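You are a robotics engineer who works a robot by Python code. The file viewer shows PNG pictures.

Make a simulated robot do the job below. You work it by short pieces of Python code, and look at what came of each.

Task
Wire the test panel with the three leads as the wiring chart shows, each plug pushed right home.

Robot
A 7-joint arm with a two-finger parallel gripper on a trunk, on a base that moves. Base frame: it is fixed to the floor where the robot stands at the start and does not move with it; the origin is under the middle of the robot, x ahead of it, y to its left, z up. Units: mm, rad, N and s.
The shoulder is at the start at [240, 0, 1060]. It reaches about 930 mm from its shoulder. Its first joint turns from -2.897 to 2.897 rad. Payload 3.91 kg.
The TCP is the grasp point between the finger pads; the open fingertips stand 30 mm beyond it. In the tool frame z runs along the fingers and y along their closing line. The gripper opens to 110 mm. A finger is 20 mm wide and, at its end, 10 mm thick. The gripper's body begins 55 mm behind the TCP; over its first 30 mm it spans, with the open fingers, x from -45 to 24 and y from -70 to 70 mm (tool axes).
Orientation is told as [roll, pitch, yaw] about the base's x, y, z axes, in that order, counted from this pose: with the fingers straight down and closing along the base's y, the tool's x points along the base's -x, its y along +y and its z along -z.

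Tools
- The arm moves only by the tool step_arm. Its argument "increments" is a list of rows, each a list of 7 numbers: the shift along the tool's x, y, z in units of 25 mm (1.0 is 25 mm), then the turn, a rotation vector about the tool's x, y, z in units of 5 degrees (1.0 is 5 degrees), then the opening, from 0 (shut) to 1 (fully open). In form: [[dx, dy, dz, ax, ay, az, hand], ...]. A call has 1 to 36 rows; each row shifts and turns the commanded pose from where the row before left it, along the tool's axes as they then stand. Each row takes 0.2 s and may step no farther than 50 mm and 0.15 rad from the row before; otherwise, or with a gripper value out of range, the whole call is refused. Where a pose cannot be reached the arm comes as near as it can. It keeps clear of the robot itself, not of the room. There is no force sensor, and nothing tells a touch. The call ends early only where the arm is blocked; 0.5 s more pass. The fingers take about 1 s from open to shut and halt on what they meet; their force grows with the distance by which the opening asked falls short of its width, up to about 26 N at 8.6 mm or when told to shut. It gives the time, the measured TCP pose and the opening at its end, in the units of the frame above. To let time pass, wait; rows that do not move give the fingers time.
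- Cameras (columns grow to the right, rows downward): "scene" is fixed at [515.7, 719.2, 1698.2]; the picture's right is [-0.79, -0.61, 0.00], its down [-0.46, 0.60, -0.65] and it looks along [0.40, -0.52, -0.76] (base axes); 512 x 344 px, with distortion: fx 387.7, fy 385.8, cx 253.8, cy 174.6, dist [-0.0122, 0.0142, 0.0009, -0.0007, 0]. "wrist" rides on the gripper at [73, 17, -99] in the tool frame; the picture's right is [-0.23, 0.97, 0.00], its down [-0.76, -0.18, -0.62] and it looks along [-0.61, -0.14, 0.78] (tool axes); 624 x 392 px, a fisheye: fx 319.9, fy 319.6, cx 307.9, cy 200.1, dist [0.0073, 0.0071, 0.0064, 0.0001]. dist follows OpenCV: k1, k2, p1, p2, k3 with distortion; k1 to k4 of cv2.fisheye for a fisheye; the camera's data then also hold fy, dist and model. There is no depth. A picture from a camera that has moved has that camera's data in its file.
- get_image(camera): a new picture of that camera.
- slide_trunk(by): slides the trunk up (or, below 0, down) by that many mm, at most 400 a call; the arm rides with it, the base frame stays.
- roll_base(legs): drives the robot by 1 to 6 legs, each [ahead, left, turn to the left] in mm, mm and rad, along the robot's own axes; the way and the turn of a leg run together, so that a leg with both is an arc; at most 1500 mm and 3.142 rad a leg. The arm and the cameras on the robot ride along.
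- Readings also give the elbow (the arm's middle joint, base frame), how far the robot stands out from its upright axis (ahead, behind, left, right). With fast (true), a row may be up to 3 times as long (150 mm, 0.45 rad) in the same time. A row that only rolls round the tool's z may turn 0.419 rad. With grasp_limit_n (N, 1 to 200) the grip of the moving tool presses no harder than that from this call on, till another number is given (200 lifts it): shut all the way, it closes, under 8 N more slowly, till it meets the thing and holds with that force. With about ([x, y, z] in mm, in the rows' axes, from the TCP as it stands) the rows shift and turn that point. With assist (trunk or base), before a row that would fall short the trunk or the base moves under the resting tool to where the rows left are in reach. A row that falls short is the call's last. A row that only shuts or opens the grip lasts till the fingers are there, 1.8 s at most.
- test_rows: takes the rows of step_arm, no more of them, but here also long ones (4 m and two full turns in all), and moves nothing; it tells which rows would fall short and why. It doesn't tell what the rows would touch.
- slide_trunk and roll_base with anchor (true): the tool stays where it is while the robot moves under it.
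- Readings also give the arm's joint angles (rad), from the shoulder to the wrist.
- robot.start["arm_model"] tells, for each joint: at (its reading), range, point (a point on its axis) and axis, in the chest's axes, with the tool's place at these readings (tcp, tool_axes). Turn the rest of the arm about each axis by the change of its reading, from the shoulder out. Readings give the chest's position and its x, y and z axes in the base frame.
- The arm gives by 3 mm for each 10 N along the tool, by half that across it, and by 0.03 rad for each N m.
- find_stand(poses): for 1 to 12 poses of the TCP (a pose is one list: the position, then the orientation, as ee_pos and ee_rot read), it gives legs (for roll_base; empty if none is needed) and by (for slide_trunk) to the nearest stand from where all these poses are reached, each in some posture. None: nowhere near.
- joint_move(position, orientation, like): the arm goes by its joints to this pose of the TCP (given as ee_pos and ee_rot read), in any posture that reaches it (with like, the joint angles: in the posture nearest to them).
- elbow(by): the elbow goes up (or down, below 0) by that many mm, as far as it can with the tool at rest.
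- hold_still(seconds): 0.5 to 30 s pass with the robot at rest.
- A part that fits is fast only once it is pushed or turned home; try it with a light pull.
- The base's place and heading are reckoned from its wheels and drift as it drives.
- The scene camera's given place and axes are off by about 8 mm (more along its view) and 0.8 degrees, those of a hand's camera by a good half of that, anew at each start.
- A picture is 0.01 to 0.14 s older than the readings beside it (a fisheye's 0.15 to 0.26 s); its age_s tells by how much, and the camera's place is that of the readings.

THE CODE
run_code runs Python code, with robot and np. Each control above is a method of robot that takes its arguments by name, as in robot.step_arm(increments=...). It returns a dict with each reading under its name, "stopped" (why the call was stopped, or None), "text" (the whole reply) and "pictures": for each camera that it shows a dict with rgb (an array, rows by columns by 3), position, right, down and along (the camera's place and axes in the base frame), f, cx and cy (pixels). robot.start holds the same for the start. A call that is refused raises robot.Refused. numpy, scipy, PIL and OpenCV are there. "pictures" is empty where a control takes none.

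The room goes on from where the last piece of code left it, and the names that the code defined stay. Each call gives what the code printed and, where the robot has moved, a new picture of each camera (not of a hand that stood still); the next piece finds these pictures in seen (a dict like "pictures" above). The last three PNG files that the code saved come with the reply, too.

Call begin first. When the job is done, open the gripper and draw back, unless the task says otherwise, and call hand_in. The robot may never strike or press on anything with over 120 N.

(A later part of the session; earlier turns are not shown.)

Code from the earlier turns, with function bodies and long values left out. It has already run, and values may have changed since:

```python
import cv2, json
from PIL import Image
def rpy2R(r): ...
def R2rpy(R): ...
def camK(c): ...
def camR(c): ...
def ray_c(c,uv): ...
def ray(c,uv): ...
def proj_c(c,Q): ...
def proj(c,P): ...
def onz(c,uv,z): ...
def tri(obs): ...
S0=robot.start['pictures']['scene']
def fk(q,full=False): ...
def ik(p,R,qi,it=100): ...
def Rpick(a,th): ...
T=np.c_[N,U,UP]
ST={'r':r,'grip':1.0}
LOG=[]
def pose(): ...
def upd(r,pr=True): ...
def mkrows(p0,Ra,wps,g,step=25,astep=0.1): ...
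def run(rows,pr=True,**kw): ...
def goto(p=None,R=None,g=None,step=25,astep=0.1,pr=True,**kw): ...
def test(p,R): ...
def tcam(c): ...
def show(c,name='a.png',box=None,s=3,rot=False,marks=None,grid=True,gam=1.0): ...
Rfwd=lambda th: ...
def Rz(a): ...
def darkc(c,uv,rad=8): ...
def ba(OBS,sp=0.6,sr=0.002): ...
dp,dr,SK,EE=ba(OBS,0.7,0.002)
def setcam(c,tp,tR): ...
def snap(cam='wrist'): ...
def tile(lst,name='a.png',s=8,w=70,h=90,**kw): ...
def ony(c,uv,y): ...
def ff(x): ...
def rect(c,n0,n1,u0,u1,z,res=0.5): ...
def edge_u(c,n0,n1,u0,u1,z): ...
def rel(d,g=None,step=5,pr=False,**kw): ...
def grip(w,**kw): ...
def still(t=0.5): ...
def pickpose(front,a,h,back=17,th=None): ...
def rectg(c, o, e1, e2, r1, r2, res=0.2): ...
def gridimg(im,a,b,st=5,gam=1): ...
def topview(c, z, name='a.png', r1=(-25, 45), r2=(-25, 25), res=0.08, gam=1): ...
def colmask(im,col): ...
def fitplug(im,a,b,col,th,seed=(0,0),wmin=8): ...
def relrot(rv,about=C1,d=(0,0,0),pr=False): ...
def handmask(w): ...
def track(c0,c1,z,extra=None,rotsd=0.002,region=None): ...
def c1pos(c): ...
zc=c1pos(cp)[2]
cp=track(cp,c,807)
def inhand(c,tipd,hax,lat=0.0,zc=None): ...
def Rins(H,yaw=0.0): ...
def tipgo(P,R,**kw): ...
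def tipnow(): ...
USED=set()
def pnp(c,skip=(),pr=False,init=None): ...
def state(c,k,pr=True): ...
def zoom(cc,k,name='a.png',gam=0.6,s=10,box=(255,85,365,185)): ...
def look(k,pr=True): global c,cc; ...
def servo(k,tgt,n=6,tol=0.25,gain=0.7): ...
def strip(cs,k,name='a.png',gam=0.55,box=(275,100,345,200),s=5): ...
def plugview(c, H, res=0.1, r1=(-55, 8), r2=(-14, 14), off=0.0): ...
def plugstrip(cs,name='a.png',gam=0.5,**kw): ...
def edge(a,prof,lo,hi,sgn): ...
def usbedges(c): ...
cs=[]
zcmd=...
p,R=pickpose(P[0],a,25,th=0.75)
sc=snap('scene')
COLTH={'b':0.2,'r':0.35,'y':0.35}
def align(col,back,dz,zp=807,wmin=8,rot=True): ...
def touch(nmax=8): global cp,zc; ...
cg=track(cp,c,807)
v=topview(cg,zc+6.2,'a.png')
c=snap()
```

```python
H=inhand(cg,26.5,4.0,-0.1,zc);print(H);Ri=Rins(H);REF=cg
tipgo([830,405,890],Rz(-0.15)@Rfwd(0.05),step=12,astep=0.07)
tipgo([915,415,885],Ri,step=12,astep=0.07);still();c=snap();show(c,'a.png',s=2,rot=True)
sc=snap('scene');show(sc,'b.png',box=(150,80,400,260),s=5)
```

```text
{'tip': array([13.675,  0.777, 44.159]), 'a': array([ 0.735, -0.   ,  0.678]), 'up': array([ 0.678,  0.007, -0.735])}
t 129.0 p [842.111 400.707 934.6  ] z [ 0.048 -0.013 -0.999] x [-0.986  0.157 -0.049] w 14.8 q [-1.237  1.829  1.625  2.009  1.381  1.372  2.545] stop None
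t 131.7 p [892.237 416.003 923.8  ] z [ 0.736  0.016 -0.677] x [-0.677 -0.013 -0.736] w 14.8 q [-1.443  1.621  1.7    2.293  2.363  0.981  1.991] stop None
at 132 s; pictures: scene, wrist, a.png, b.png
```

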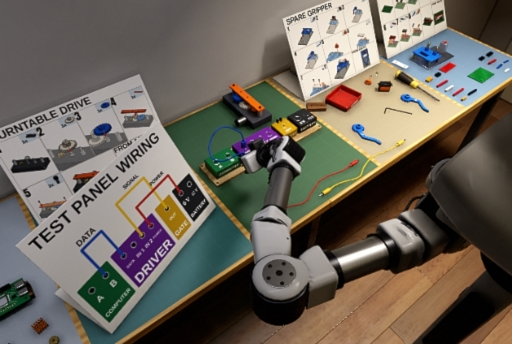

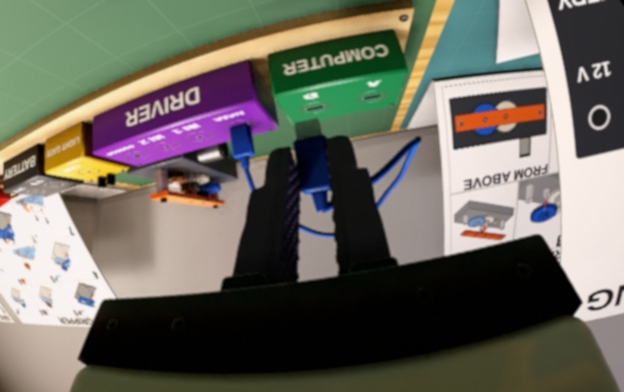

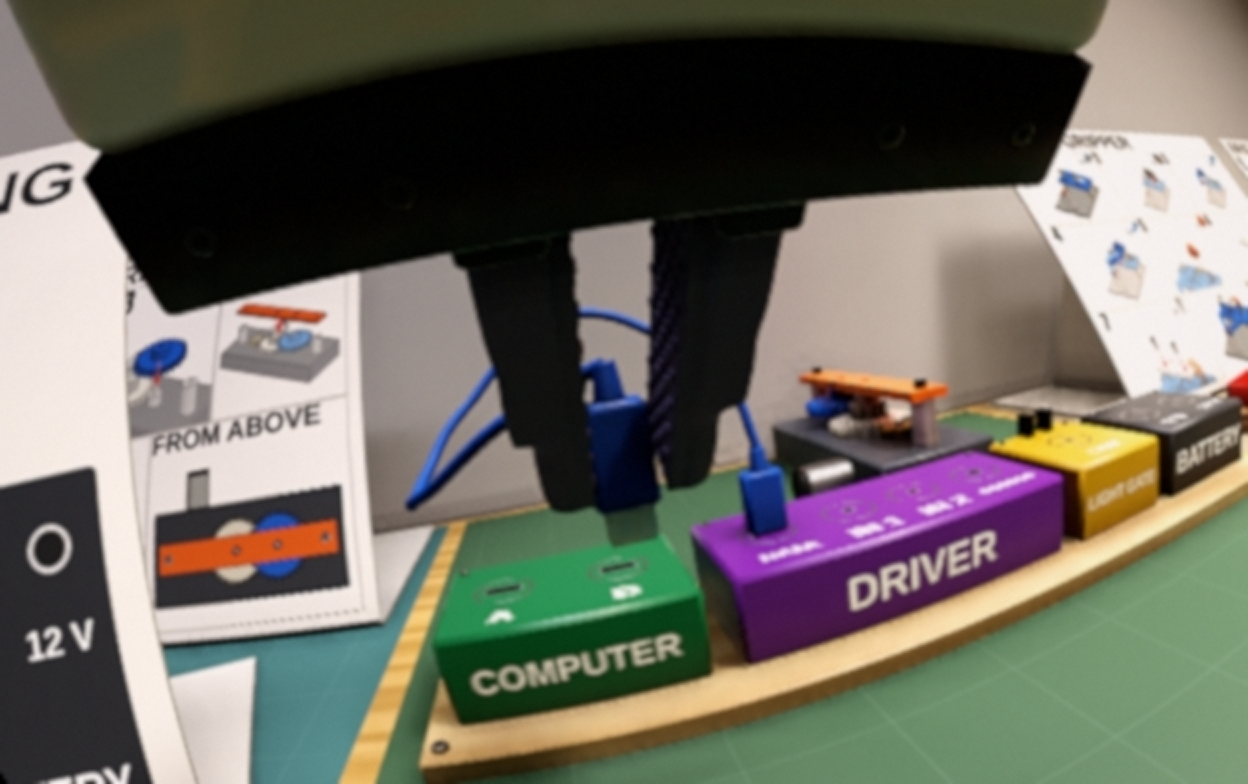

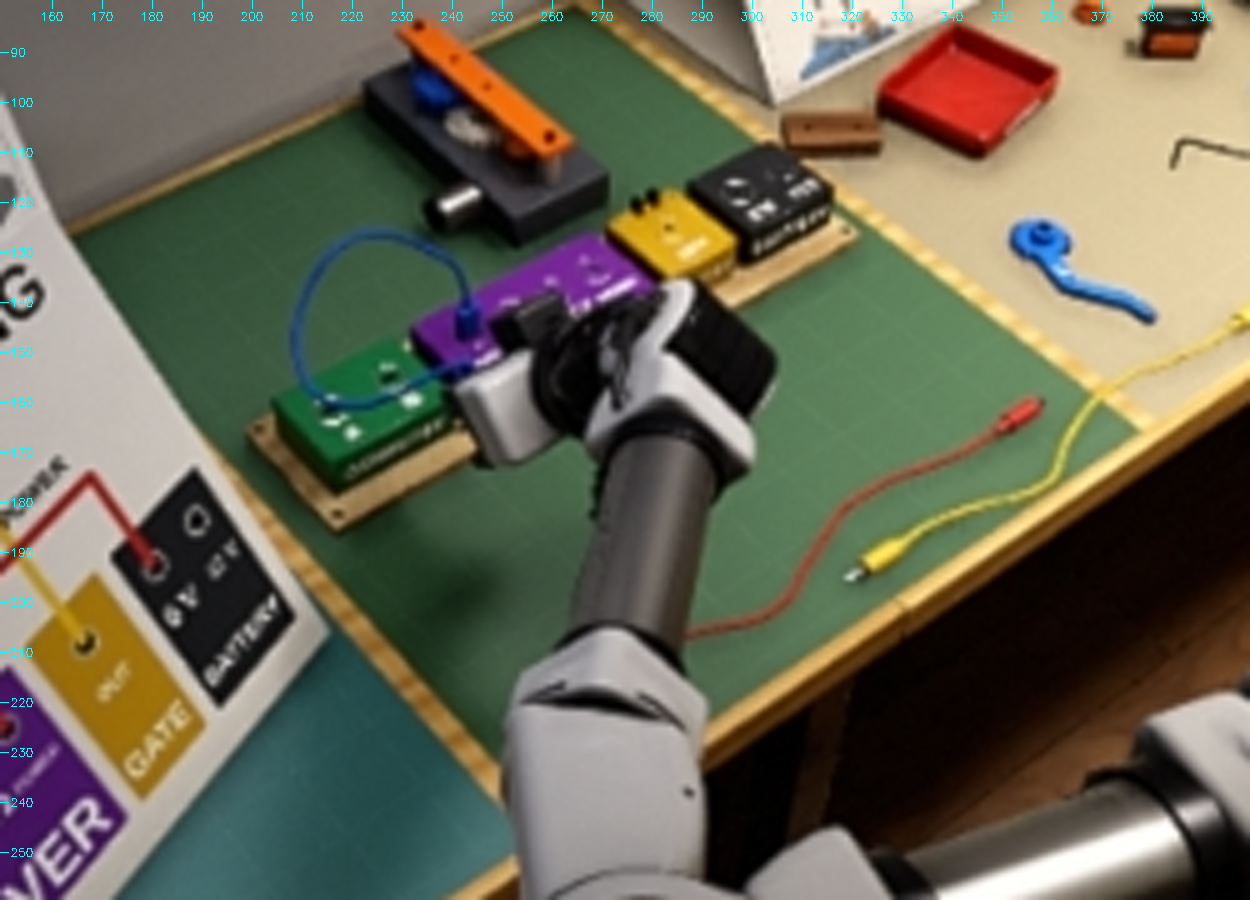

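```python
tipgo(SK['B']+[0,0,28],Ri,step=10);still();c=snap();cc=pnp(c,pr=True);t,a,yaw=state(cc,'B')
show(cc,'a.png',s=2,marks=proj(cc,np.array(list(SK.values()))))
plugstrip([REF,c],'b.png',res=0.08,off=3,r1=(-50,10))
```

```text
t 134.5 p [977.251 413.728 912.6  ] z [ 0.738  0.014 -0.674] x [-0.674 -0.016 -0.739] w 14.8 q [-1.255  1.602  1.717  2.026  2.33   0.911  2.046] stop None
{'A': [0.18, 0.04], 'B': [-0.88, 0.02], 'IN1': [-0.05, -0.09], 'IN2': [0.04, -0.02], 'OUT': [-0.06, 0.24], 'POW': [0.19, -0.09]} [-0.422  0.627 -1.57   2.599  0.133  4.039]
id 74 tip-socket [ 0.892 -2.044 26.742] axis [ 0.003 -0.001 -1.   ] yaw 0.0042
at 135 s; pictures: scene, wrist, a.png, b.png
```

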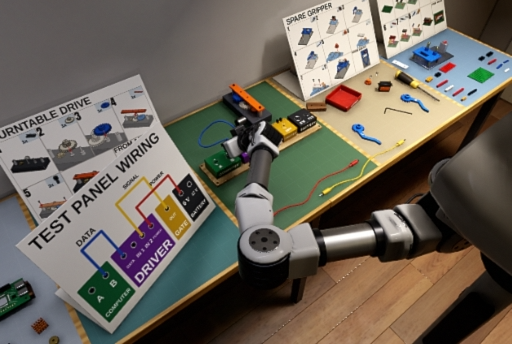

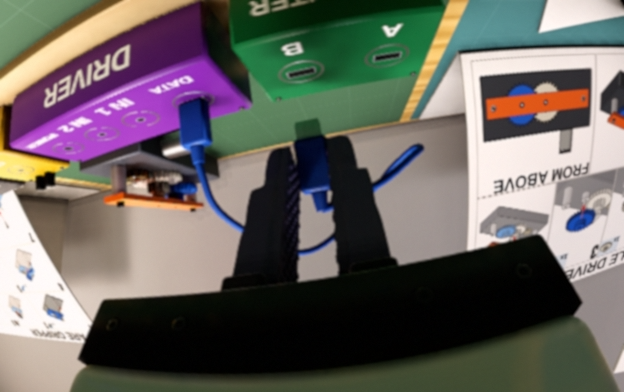

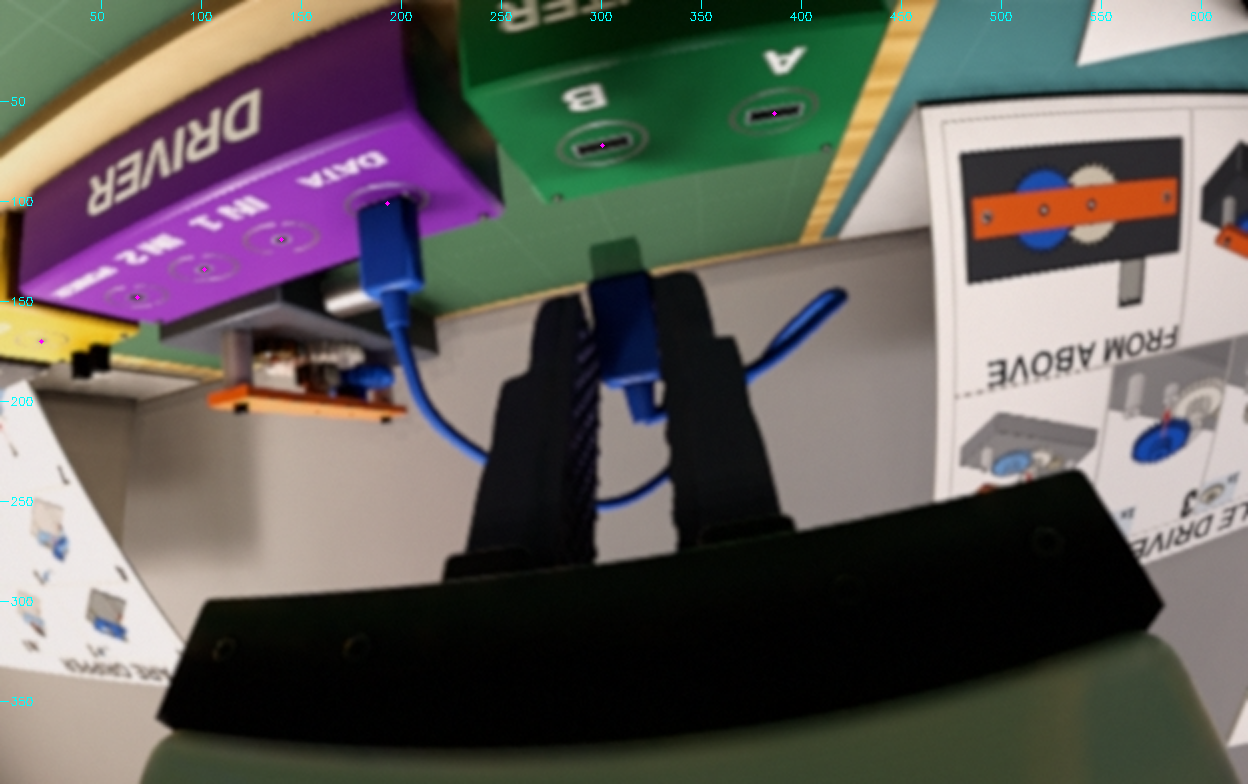

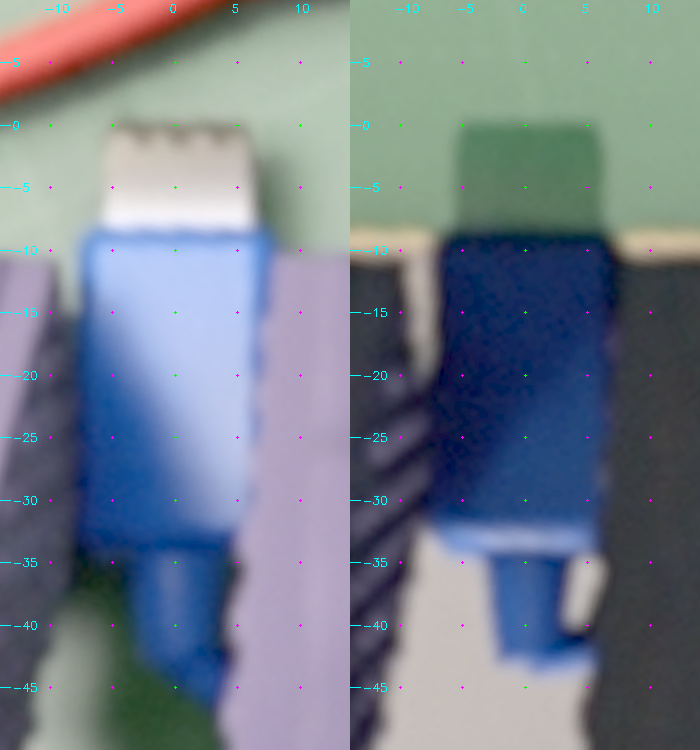

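```python
def approach(k,off=(-0.2,-0.15)):
    t,a,yaw=look(k)
    rel(np.array([off[0],off[1],9])-t)
    for z in (6,4,2.5):
        t,a,yaw=look(k);e=np.array([off[0],off[1],z])-t;rel(e*[0.6,0.6,1])
    return look(k)[0]
def enter(k,t,n,off=(-0.2,-0.15),lim=6.5,dz=1.5):
    global zcmd,cs
    cs=[]
    for i in range(n):
        e=(np.array(off)-t[:2])*(0.4 if t[2]>0.5 else 0)
        rel([e[0],e[1],-dz]);zcmd-=dz;t,a,yaw=look(k);cs.append(cc);print('   over',round(t[2]-zcmd,1),list(cc['fit']))
        if t[2]-zcmd>lim: break
    return t
t=approach('B');zcmd=t[2];print(cc['fit'])
if np.abs(t[:2]).max()<1.0: t=enter('B',t,4,lim=3)
plugstrip(cs[-4:],res=0.08,off=3,r1=(-45,12),r2=(-14,14))
```

```text
id 75 tip-socket [ 0.987 -1.817 26.706] axis [ 0.003 -0.001 -1.   ] yaw 0.0029
id 76 tip-socket [ 0.69  -1.139  9.188] axis [ 0.005 -0.003 -1.   ] yaw 0.0005
id 77 tip-socket [-0.826 -0.399  5.866] axis [ 0.004  0.    -1.   ] yaw 0.0044
id 78 tip-socket [0.88  0.251 4.078] axis [ 0.004 -0.004 -1.   ] yaw -0.0029
id 79 tip-socket [0.077 0.47  3.119] axis [ 0.004  0.    -1.   ] yaw 0.0032
{'A': [0.02, 0.06], 'IN1': [-0.14, -0.08], 'IN2': [0.03, -0.05], 'OUT': [0.02, 0.26], 'POW': [0.05, -0.06]}
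id 80 tip-socket [0.203 0.494 1.669] axis [ 0.003  0.    -1.   ] yaw 0.0024
   over 0.1 ['A', 'IN1', 'IN2', 'OUT', 'POW']
id 81 tip-socket [ 1.5   -1.305  0.183] axis [ 0.005 -0.    -1.   ] yaw 0.0008
   over 0.1 ['IN1', 'IN2', 'POW']
id 82 tip-socket [-0.475 -0.192 -0.742] axis [ 0.01  0.   -1.  ] yaw 0.0068
   over 0.6 ['A', 'IN1', 'IN2', 'OUT', 'POW']
id 83 tip-socket [ 0.722 -0.939 -1.652] axis [ 0.01   0.001 -1.   ] yaw 0.0036
   over 1.2 ['IN1', 'IN2', 'OUT', 'POW']
at 144 s; pictures: scene, wrist, a.png
```

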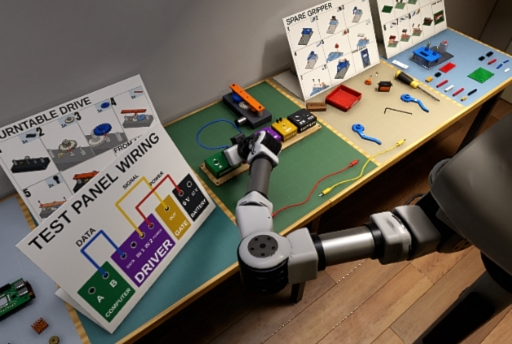

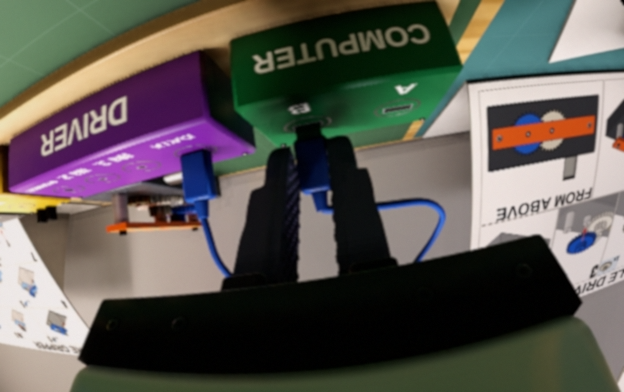

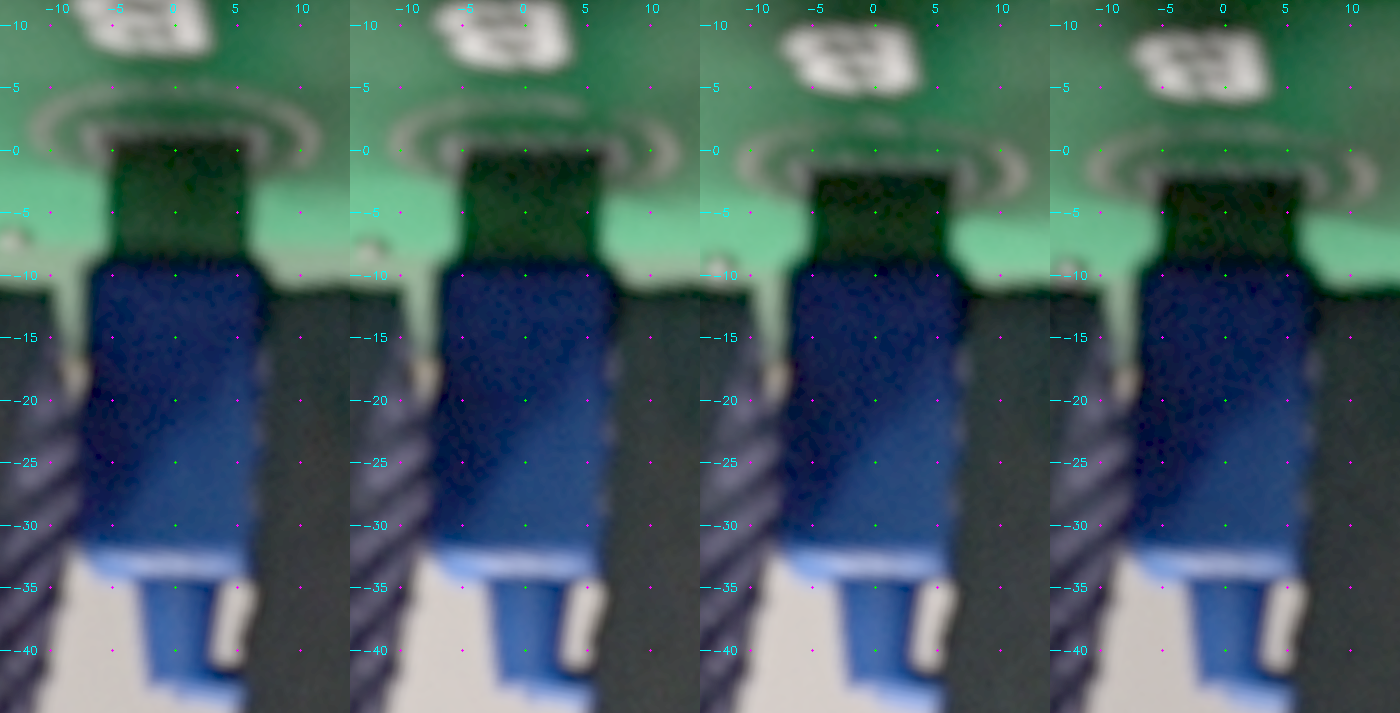

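```python
t=enter('B',t,9,lim=6.5)
plugstrip(cs[-4:],res=0.08,off=3,r1=(-45,12),r2=(-14,14))
```

```text
id 84 tip-socket [ 0.104 -0.188 -1.856] axis [ 0.01   0.001 -1.   ] yaw 0.0025
   over 2.5 ['A', 'IN1', 'IN2', 'OUT', 'POW']
id 85 tip-socket [-0.343 -0.412 -2.466] axis [ 0.013  0.005 -1.   ] yaw 0.0079
   over 3.4 ['A', 'IN1', 'IN2', 'OUT', 'POW']
id 86 tip-socket [-0.454 -0.381 -2.678] axis [ 0.013  0.003 -1.   ] yaw 0.0075
   over 4.7 ['A', 'IN1', 'IN2', 'OUT', 'POW']
id 87 tip-socket [-0.271 -0.444 -3.186] axis [ 0.014  0.006 -1.   ] yaw 0.0072
   over 5.7 ['A', 'IN1', 'IN2', 'OUT', 'POW']
id 88 tip-socket [ 0.065 -0.263 -3.807] axis [ 0.017  0.002 -1.   ] yaw 0.0029
   over 6.6 ['A', 'IN1', 'IN2', 'OUT', 'POW']
at 149 s; pictures: scene, wrist, a.png
```

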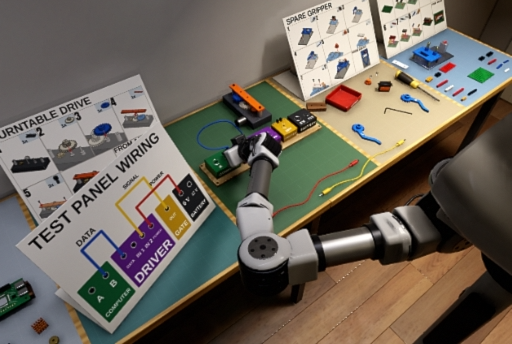

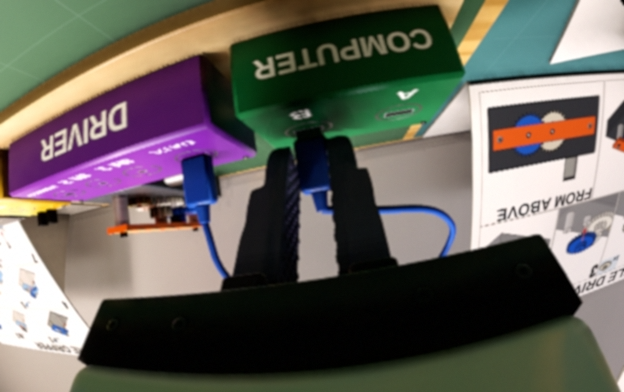

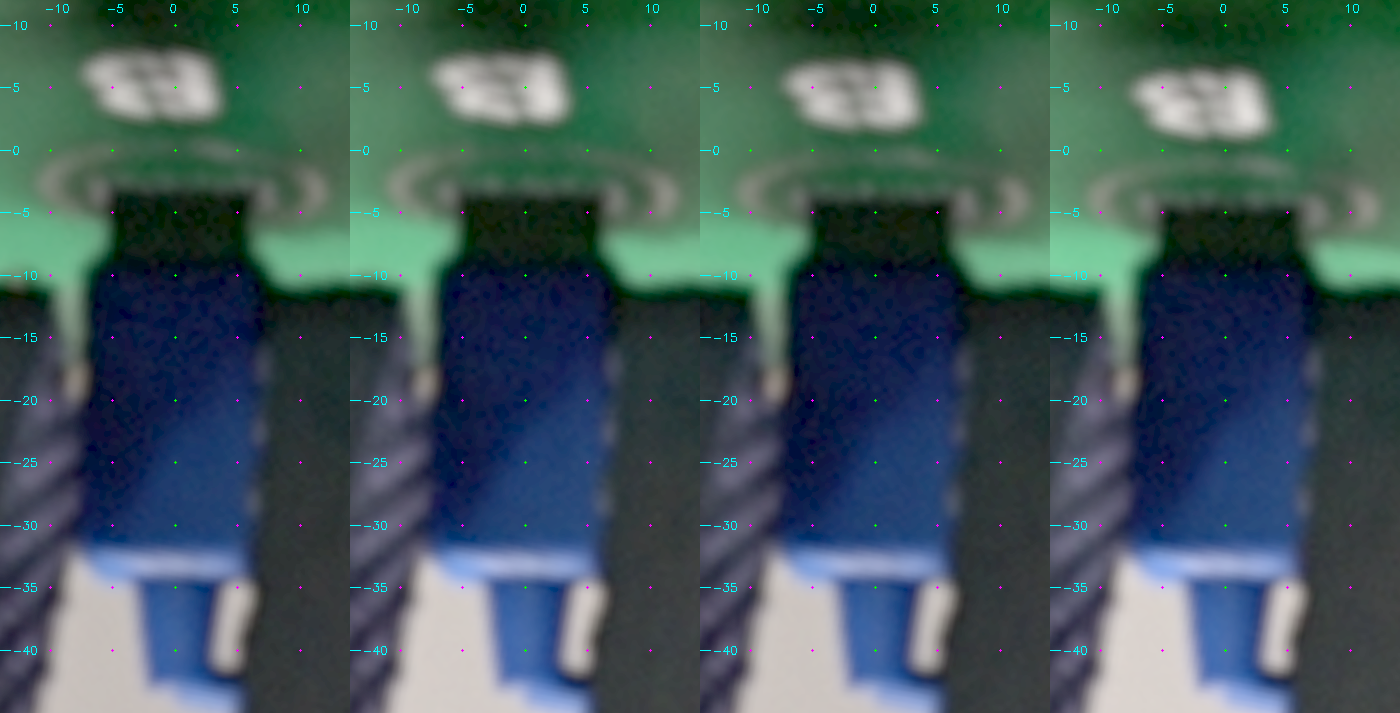

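```python
t=enter('B',t,5,lim=8.0)
plugstrip(cs[-4:],res=0.08,off=3,r1=(-45,12),r2=(-14,14))
```

```text
id 89 tip-socket [-0.383 -0.162 -4.386] axis [ 0.021  0.003 -1.   ] yaw 0.0042
   over 7.5 ['A', 'IN1', 'IN2', 'OUT', 'POW']
id 90 tip-socket [-0.534 -0.387 -7.768] axis [ 0.014  0.003 -1.   ] yaw 0.0066
   over 5.6 ['A', 'IN1', 'IN2', 'OUT', 'POW']
id 91 tip-socket [ 1.649 -0.491 -9.459] axis [ 0.017 -0.005 -1.   ] yaw -0.0086
   over 5.4 ['IN1', 'IN2', 'OUT', 'POW']
id 92 tip-socket [ 0.462 -0.178 -8.724] axis [ 0.022  0.001 -1.   ] yaw -0.0007
   over 7.7 ['IN1', 'IN2', 'POW']
id 93 tip-socket [ 0.213 -0.285 -8.338] axis [ 0.026  0.004 -1.   ] yaw 0.002
   over 9.5 ['A', 'IN1', 'IN2', 'OUT', 'POW']
at 154 s; pictures: scene, wrist, a.png
```

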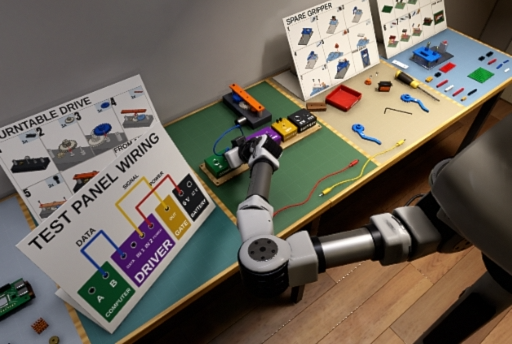

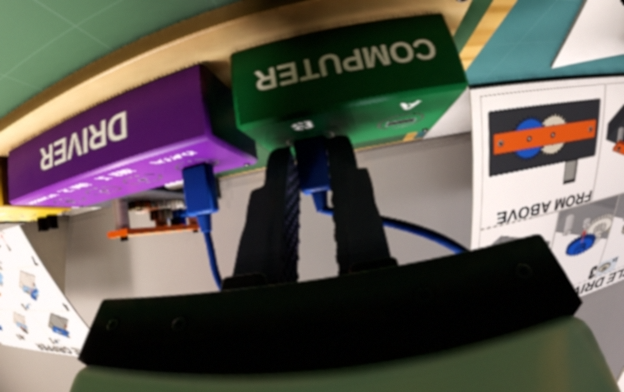

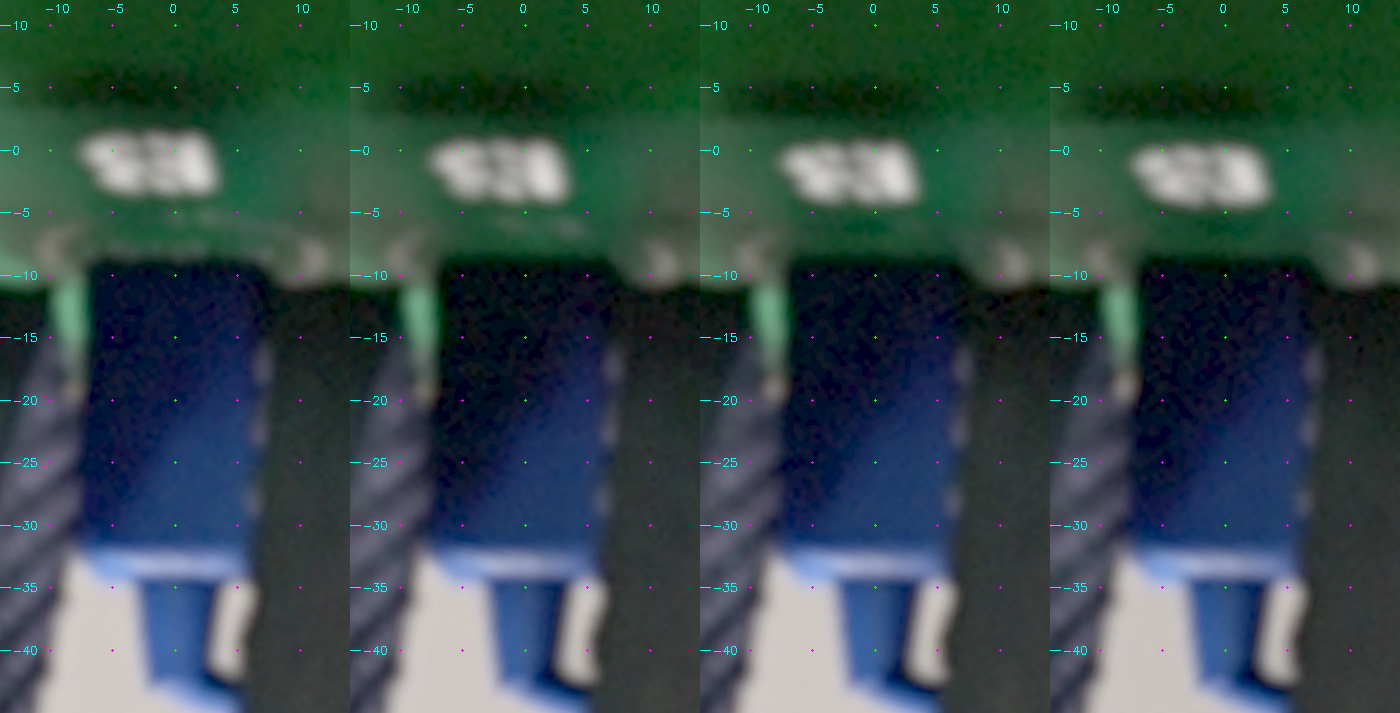

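```python
def finish(k,over,w):
    rel([0,0,over],step=2);look(k);c1=cc
    rel([0,0,1.5],step=2);look(k);c2=cc
    rel([0,0,-7.5],step=2);look(k);c3=cc
    rel([0,0,5.7],step=2);look(k)
    grip(w);still();c4=snap();USED.add(k)
    plugstrip([c1,c2,c3,c4],res=0.08,off=3,r1=(-50,12),r2=(-14,14))
finish('B',9.5,27)
rel([-30,0,8],step=8);rel([-25,-20,15],step=8);still();c=snap();show(c,'b.png',s=2,rot=True)
```

```text
id 94 tip-socket [-0.132 -0.376 -8.672] axis [ 0.008  0.002 -1.   ] yaw 0.0071
id 95 tip-socket [ 0.318 -0.117 -8.487] axis [ 0.004  0.003 -1.   ] yaw 0.0019
id 96 tip-socket [ 0.159 -0.147 -8.425] axis [ 0.019  0.004 -1.   ] yaw 0.0007
id 97 tip-socket [-1.121  0.416 -7.888] axis [ 0.004  0.006 -1.   ] yaw 0.0085
t 159.7 p [972.895 416.225 876.4  ] z [ 0.738  0.017 -0.675] x [-0.675 -0.016 -0.738] w 27.0 q [-1.253  1.545  1.778  2.012  2.426  0.89   2.018] stop None
at 163 s; pictures: scene, wrist, a.png, b.png
```

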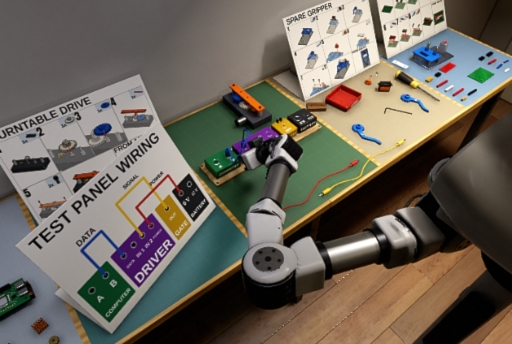

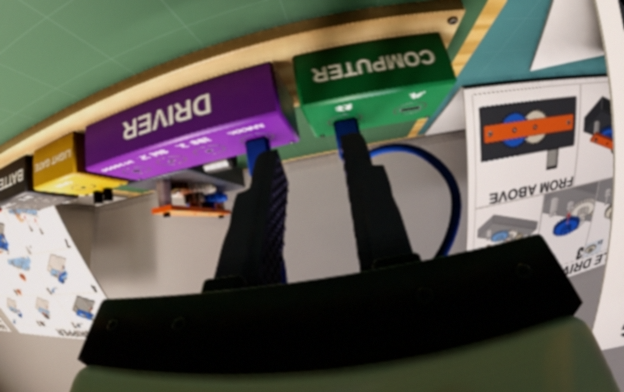

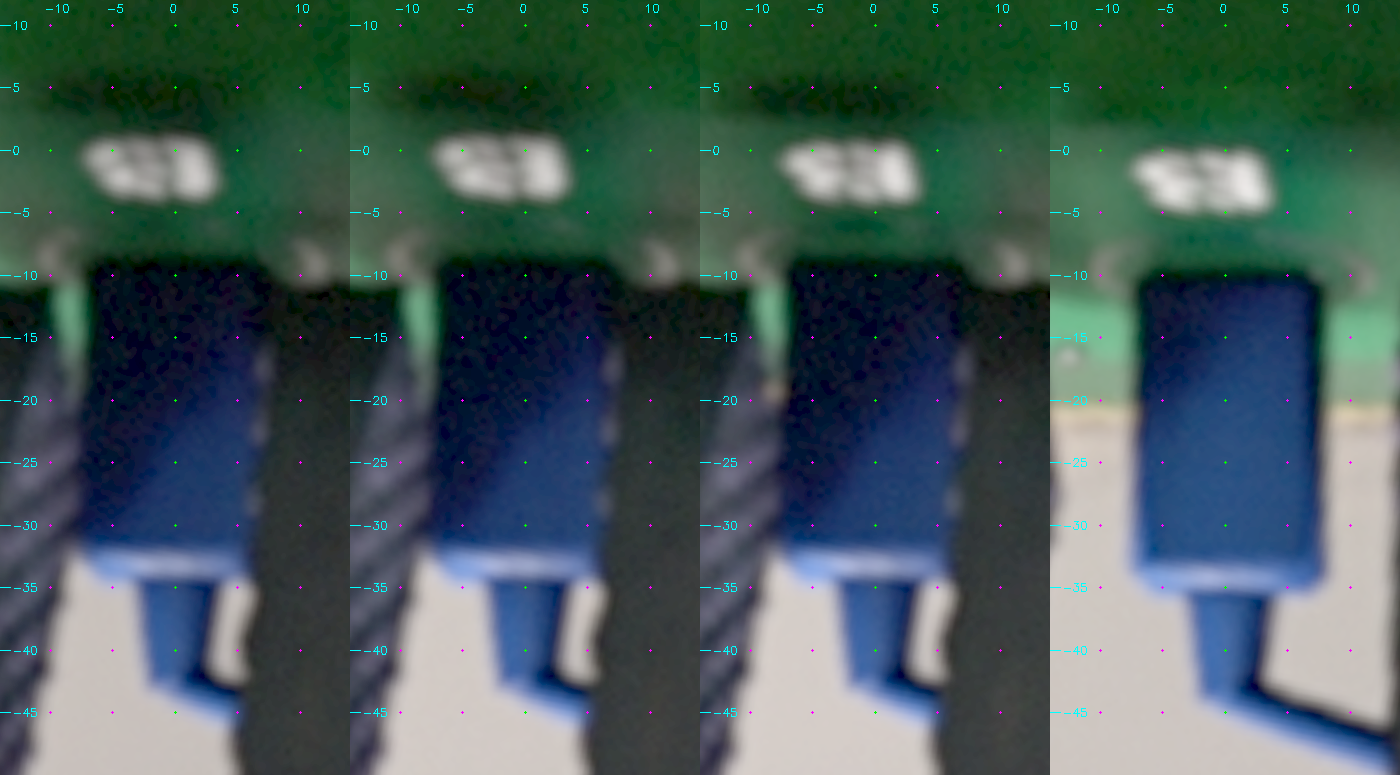

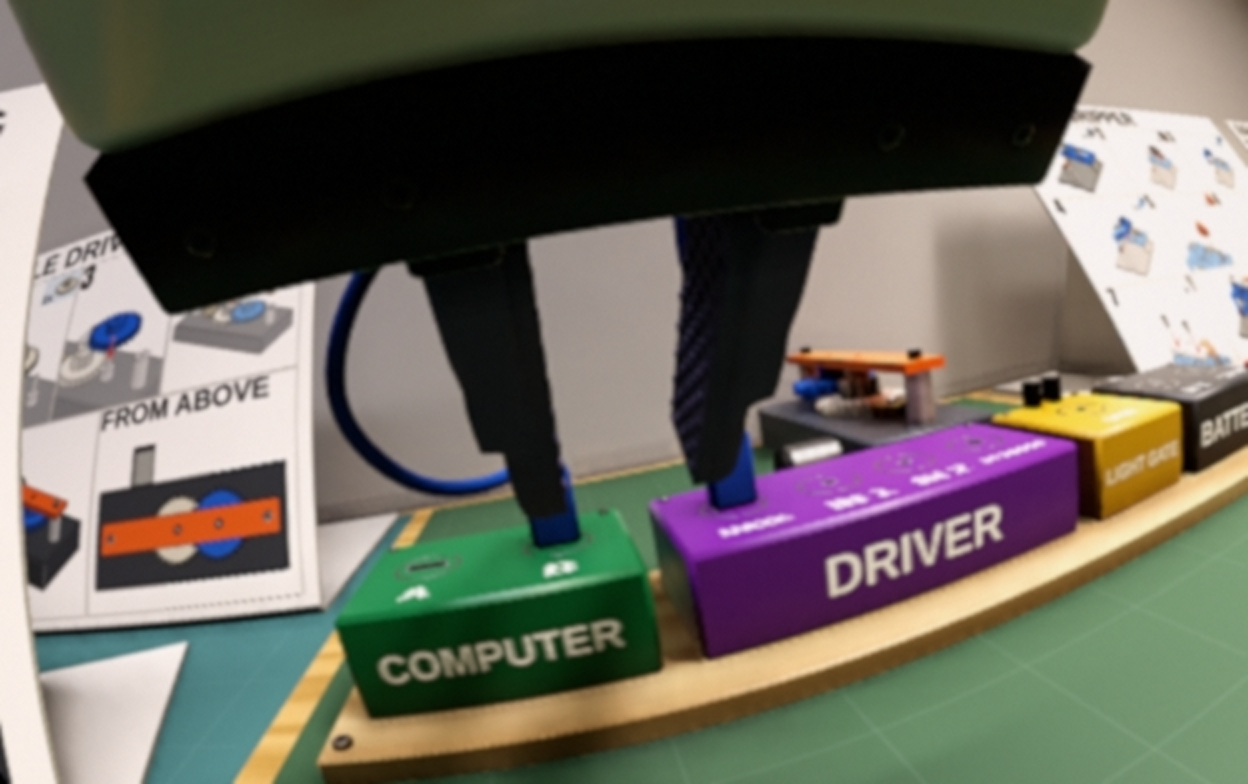

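```python
src=np.float32([(47,738),(500,372),(648,612),(335,1000)])/3;dst=np.float32([(0,0),(1200,0),(1200,800),(0,800)])
Image.fromarray(cv2.warpPerspective(S0['rgb'],cv2.getPerspectiveTransform(src,dst),(1200,800),flags=cv2.INTER_LANCZOS4)).save('b.png')
rel([-40,-30,40],step=15)
P=onz(LOG[10],[(350.5,172.5),(358.5,215)],807.8);a=P[0]-P[1];print(P,np.degrees(np.arctan2(a[1],a[0])))
p,R=pickpose(P[0],a,25,th=0.9)
ch=T.T@np.array(ST['r']['chest position']);q,e,pts=ik(p-ch,R,[-0.9,1.3,1.5,1.9,1.4,1.1,0.5]);print(q,e,pts[3]+ch)
goto([820,250,960],Rz(0.7)@Rfwd(0),g=32/110)
goto(p+[0,0,60],R);goto(p+[0,0,15],R,step=15);goto(p,R);still();c=snap();print(c['id'],p)
v=topview(c,807.8);print(v[6],fitplug(*v[:3],'r',0.35))
```

```text
[[763.711  82.307 807.8  ]
 [763.495 108.084 807.8  ]] -89.52058074339887
[-1.135  1.081  1.678  2.233  1.574  0.997  0.576] 2.0993240860553434e-13 [566.213 574.466 916.892]
t 167.2 p [819.937 248.62  959.3  ] z [-0.001  0.003 -1.   ] x [-0.765 -0.643 -0.001] w 31.8 q [-0.915  1.672  1.447  2.07   1.422  1.634  1.276] stop None
t 170.3 p [763.641 119.42  913.1  ] z [ 0.007 -0.788 -0.616] x [ 0.004 -0.616  0.788] w 31.8 q [-1.101  1.176  1.569  2.272  1.477  1.002  0.504] stop None
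t 171.6 p [764.564 116.564 866.6  ] z [ 0.006 -0.78  -0.626] x [ 0.005 -0.626  0.78 ] w 31.8 q [-1.117  1.124  1.674  2.236  1.552  0.974  0.56 ] stop None
t 172.2 p [762.613 116.109 850.4  ] z [ 0.001 -0.785 -0.62 ] x [ 0.008 -0.62   0.785] w 31.8 q [-1.134  1.103  1.714  2.224  1.564  0.958  0.592] stop None
100 [764.272 116.792 851.666]
23.82063467040041 {'front': array([18.372, -1.831]), 'cen': array([ 2.632, -1.701]), 'ang': np.float64(-0.4740957533796787), 'L': np.float64(32.732118971821976), 'W': np.float64(11.775999999999497)}
at 173 s; pictures: scene, wrist, b.png, a.png
```

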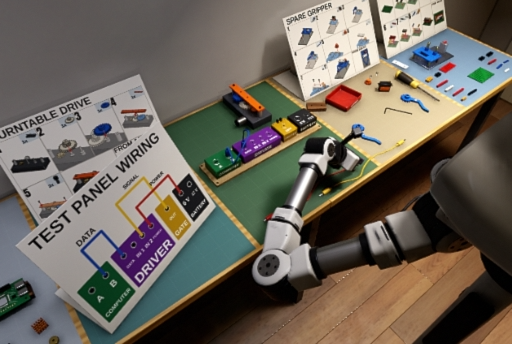

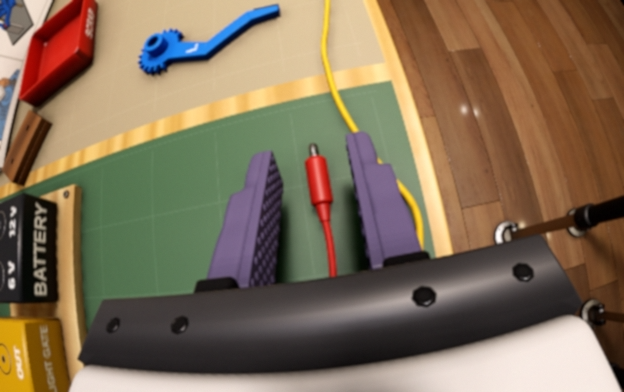

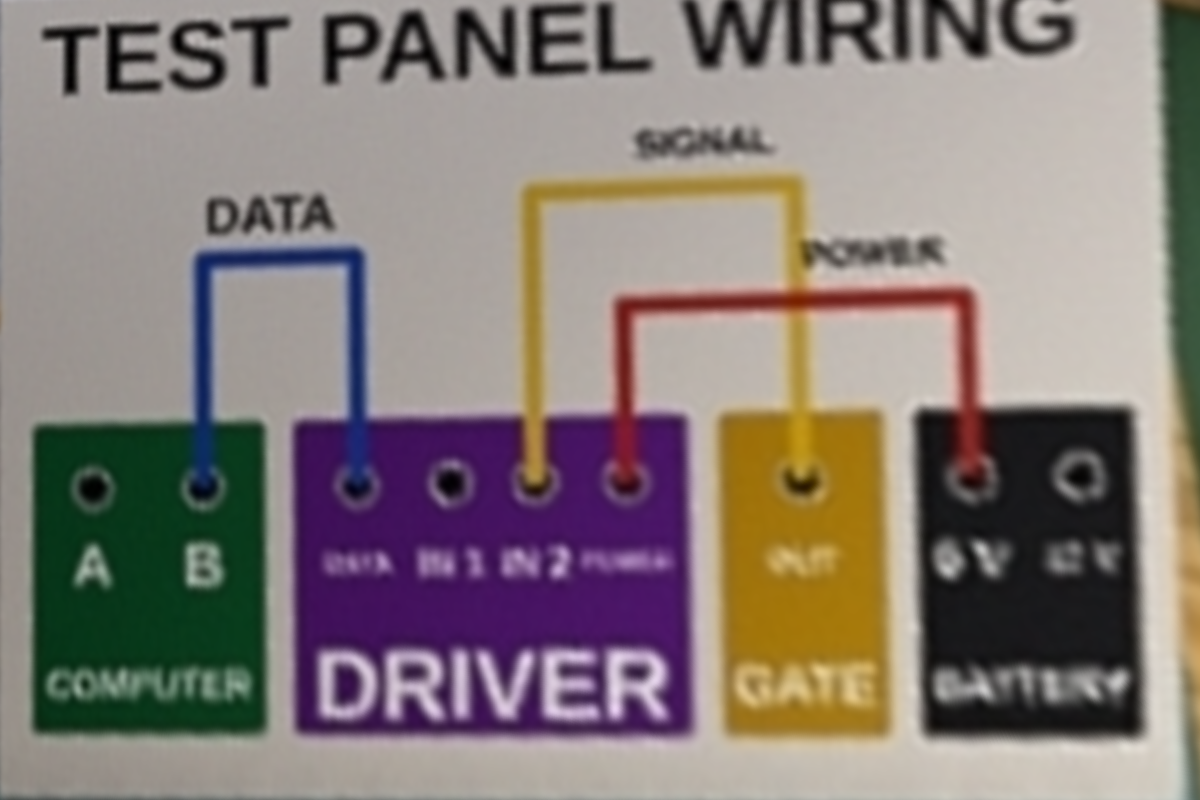

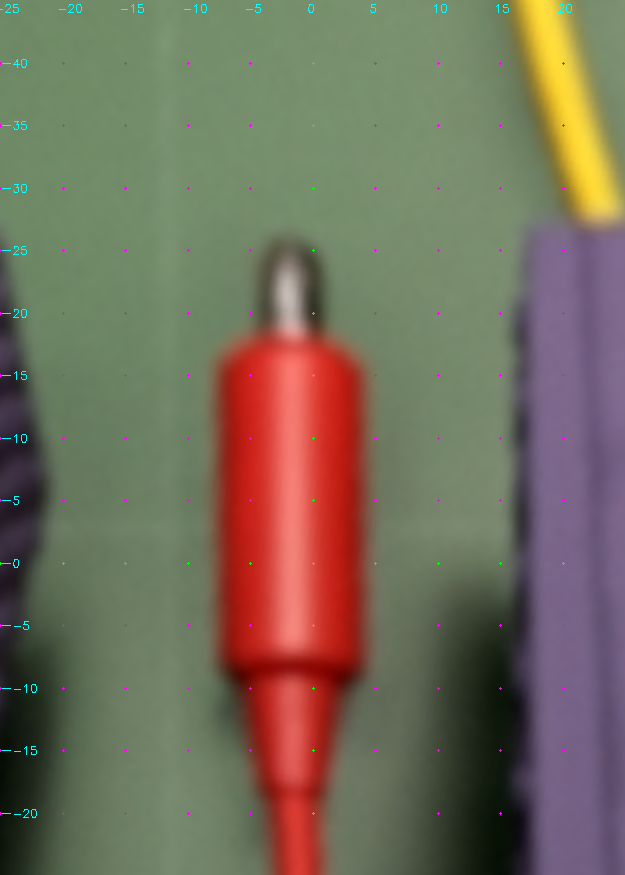

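```python
align('r',19.3,lambda h:11-h,zp=807.8)
align('r',19.3,lambda h:4-h,zp=807.8)
touch()
v=topview(cp,zc+5.75);print(fitplug(*v[:3],'r',0.35))
```

```text
h 23.8 {'front': array([18.369, -1.746]), 'cen': array([ 2.577, -1.649]), 'ang': np.float64(-0.35255806828580233), 'L': np.float64(32.88873048837139), 'W': np.float64(11.777599999999499)}
h 11.9 {'front': array([18.989,  0.852]), 'cen': array([3.323, 0.972]), 'ang': np.float64(-0.4361604044482408), 'L': np.float64(32.709308133329536), 'W': np.float64(11.7343999999995)}
 read 805.7 vis 804.63 lag -0.2 (45, 0.064)
 read 804.2 vis 803.43 lag -0.1 (44, 0.056)
 read 802.5 vis 802.05 lag -0.1 (49, 0.081)
 read 802.0 vis 801.99 lag 1.1 (50, 0.057)
 read 802.0 vis 801.99 lag 2.4 (49, 0.042)
eased 0.11430739446086591
{'front': array([19.238,  0.419]), 'cen': array([3.449, 0.394]), 'ang': np.float64(0.09008891033823811), 'L': np.float64(32.87807253879962), 'W': np.float64(11.707199999999501)}
at 182 s; pictures: scene, wrist, a.png
```

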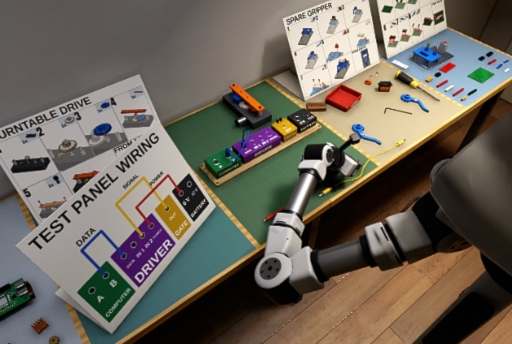

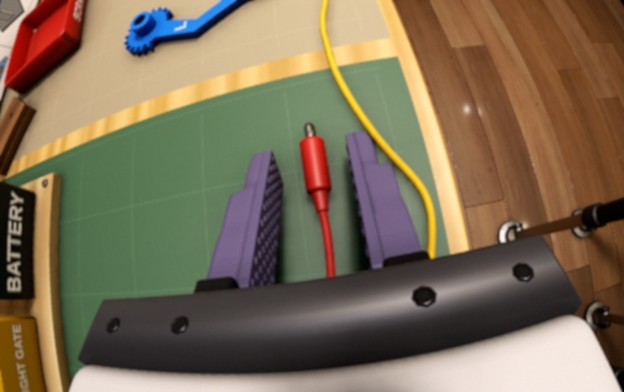

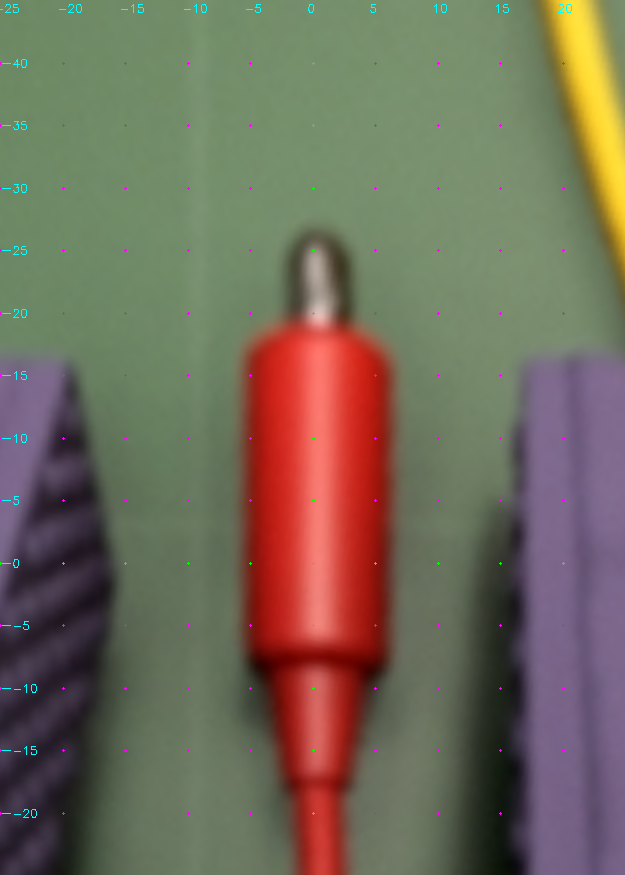

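```python
grip(17);grip(0);still();c=snap();cg=track(cp,c,807);print(c['id'],c1pos(cg)-[0,0,zc],c['w'])
v=topview(cg,zc+5.75,'a.png')
rel([0,0,10],step=3);rel([10,0,40],step=10);still();c=snap();print(c['id'],c['w'])
H=inhand(cg,26.2,5.7,0.0,zc);print(H);REF=cg
plugstrip([cp,REF,c],'b.png',res=0.08,off=0,r1=(-55,10))
```

```text
t 182.3 p [764.728 116.715 826.3  ] z [ 0.013 -0.782 -0.623] x [ 0.019 -0.623  0.782] w 16.7 q [-1.152  1.08   1.77   2.201  1.602  0.929  0.613] stop None
t 182.9 p [764.756 116.619 826.3  ] z [ 0.013 -0.782 -0.623] x [ 0.019 -0.623  0.782] w 10.5 q [-1.152  1.08   1.77   2.201  1.602  0.929  0.613] stop None
110 [763.682  99.219   0.123] 10.5
111 10.5
{'tip': array([12.348,  0.89 , 45.965]), 'a': array([0.621, 0.   , 0.784]), 'up': array([ 0.784,  0.007, -0.621])}
at 186 s; pictures: scene, wrist, a.png, b.png
```

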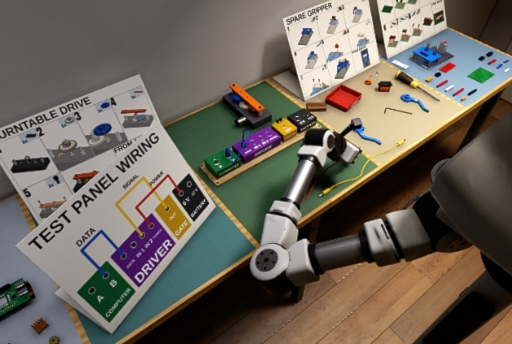

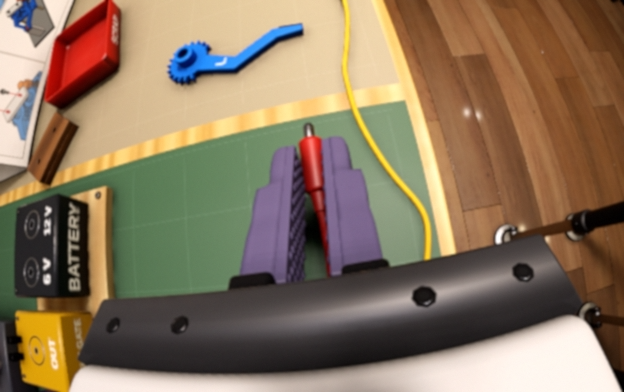

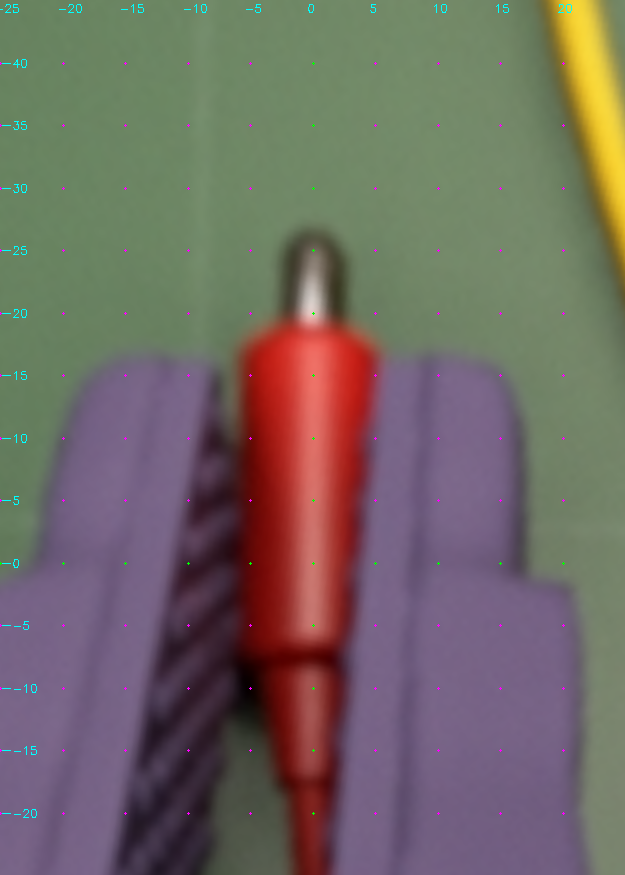

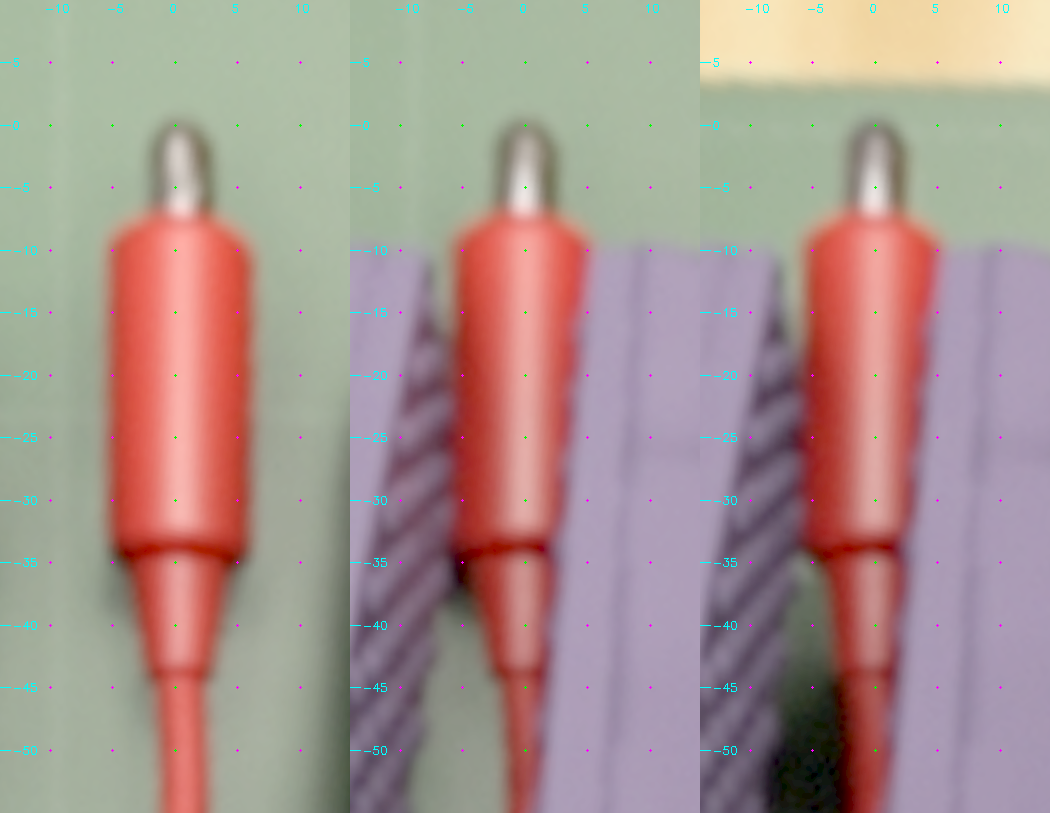

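```python
H['tip']=H['tip']-0.5*H['a'];Ri=Rins(H)
tipgo([810,-30,865],pose()[1],step=10)
sc=snap('scene');show(sc,'a.png',box=(200,80,450,260),s=5)
tipgo([860,100,890],Rz(1.2)@Rfwd(-0.1),step=12,astep=0.07)
tipgo([930,215,890],Ri,step=12,astep=0.07)
sc=snap('scene');show(sc,'b.png',box=(200,80,450,260),s=5)
```

```text
t 189.0 p [810.32   16.391 885.5  ] z [ 0.02  -0.785 -0.619] x [ 0.015 -0.619  0.785] w 10.5 q [-0.757  1.155  1.557  2.049  1.642  0.909  0.372] stop None
t 192.1 p [869.151 115.319 933.   ] z [-0.038 -0.086 -0.996] x [-0.364 -0.927  0.094] w 10.5 q [-0.55   1.642  1.529  1.78   1.428  1.527  0.712] stop None
t 196.7 p [911.871 212.023 933.3  ] z [ 0.623  0.009 -0.783] x [-0.782 -0.02  -0.623] w 10.5 q [-0.833  1.805  1.716  2.185  2.159  1.23   1.585] stop None
at 197 s; pictures: scene, wrist, a.png, b.png
```

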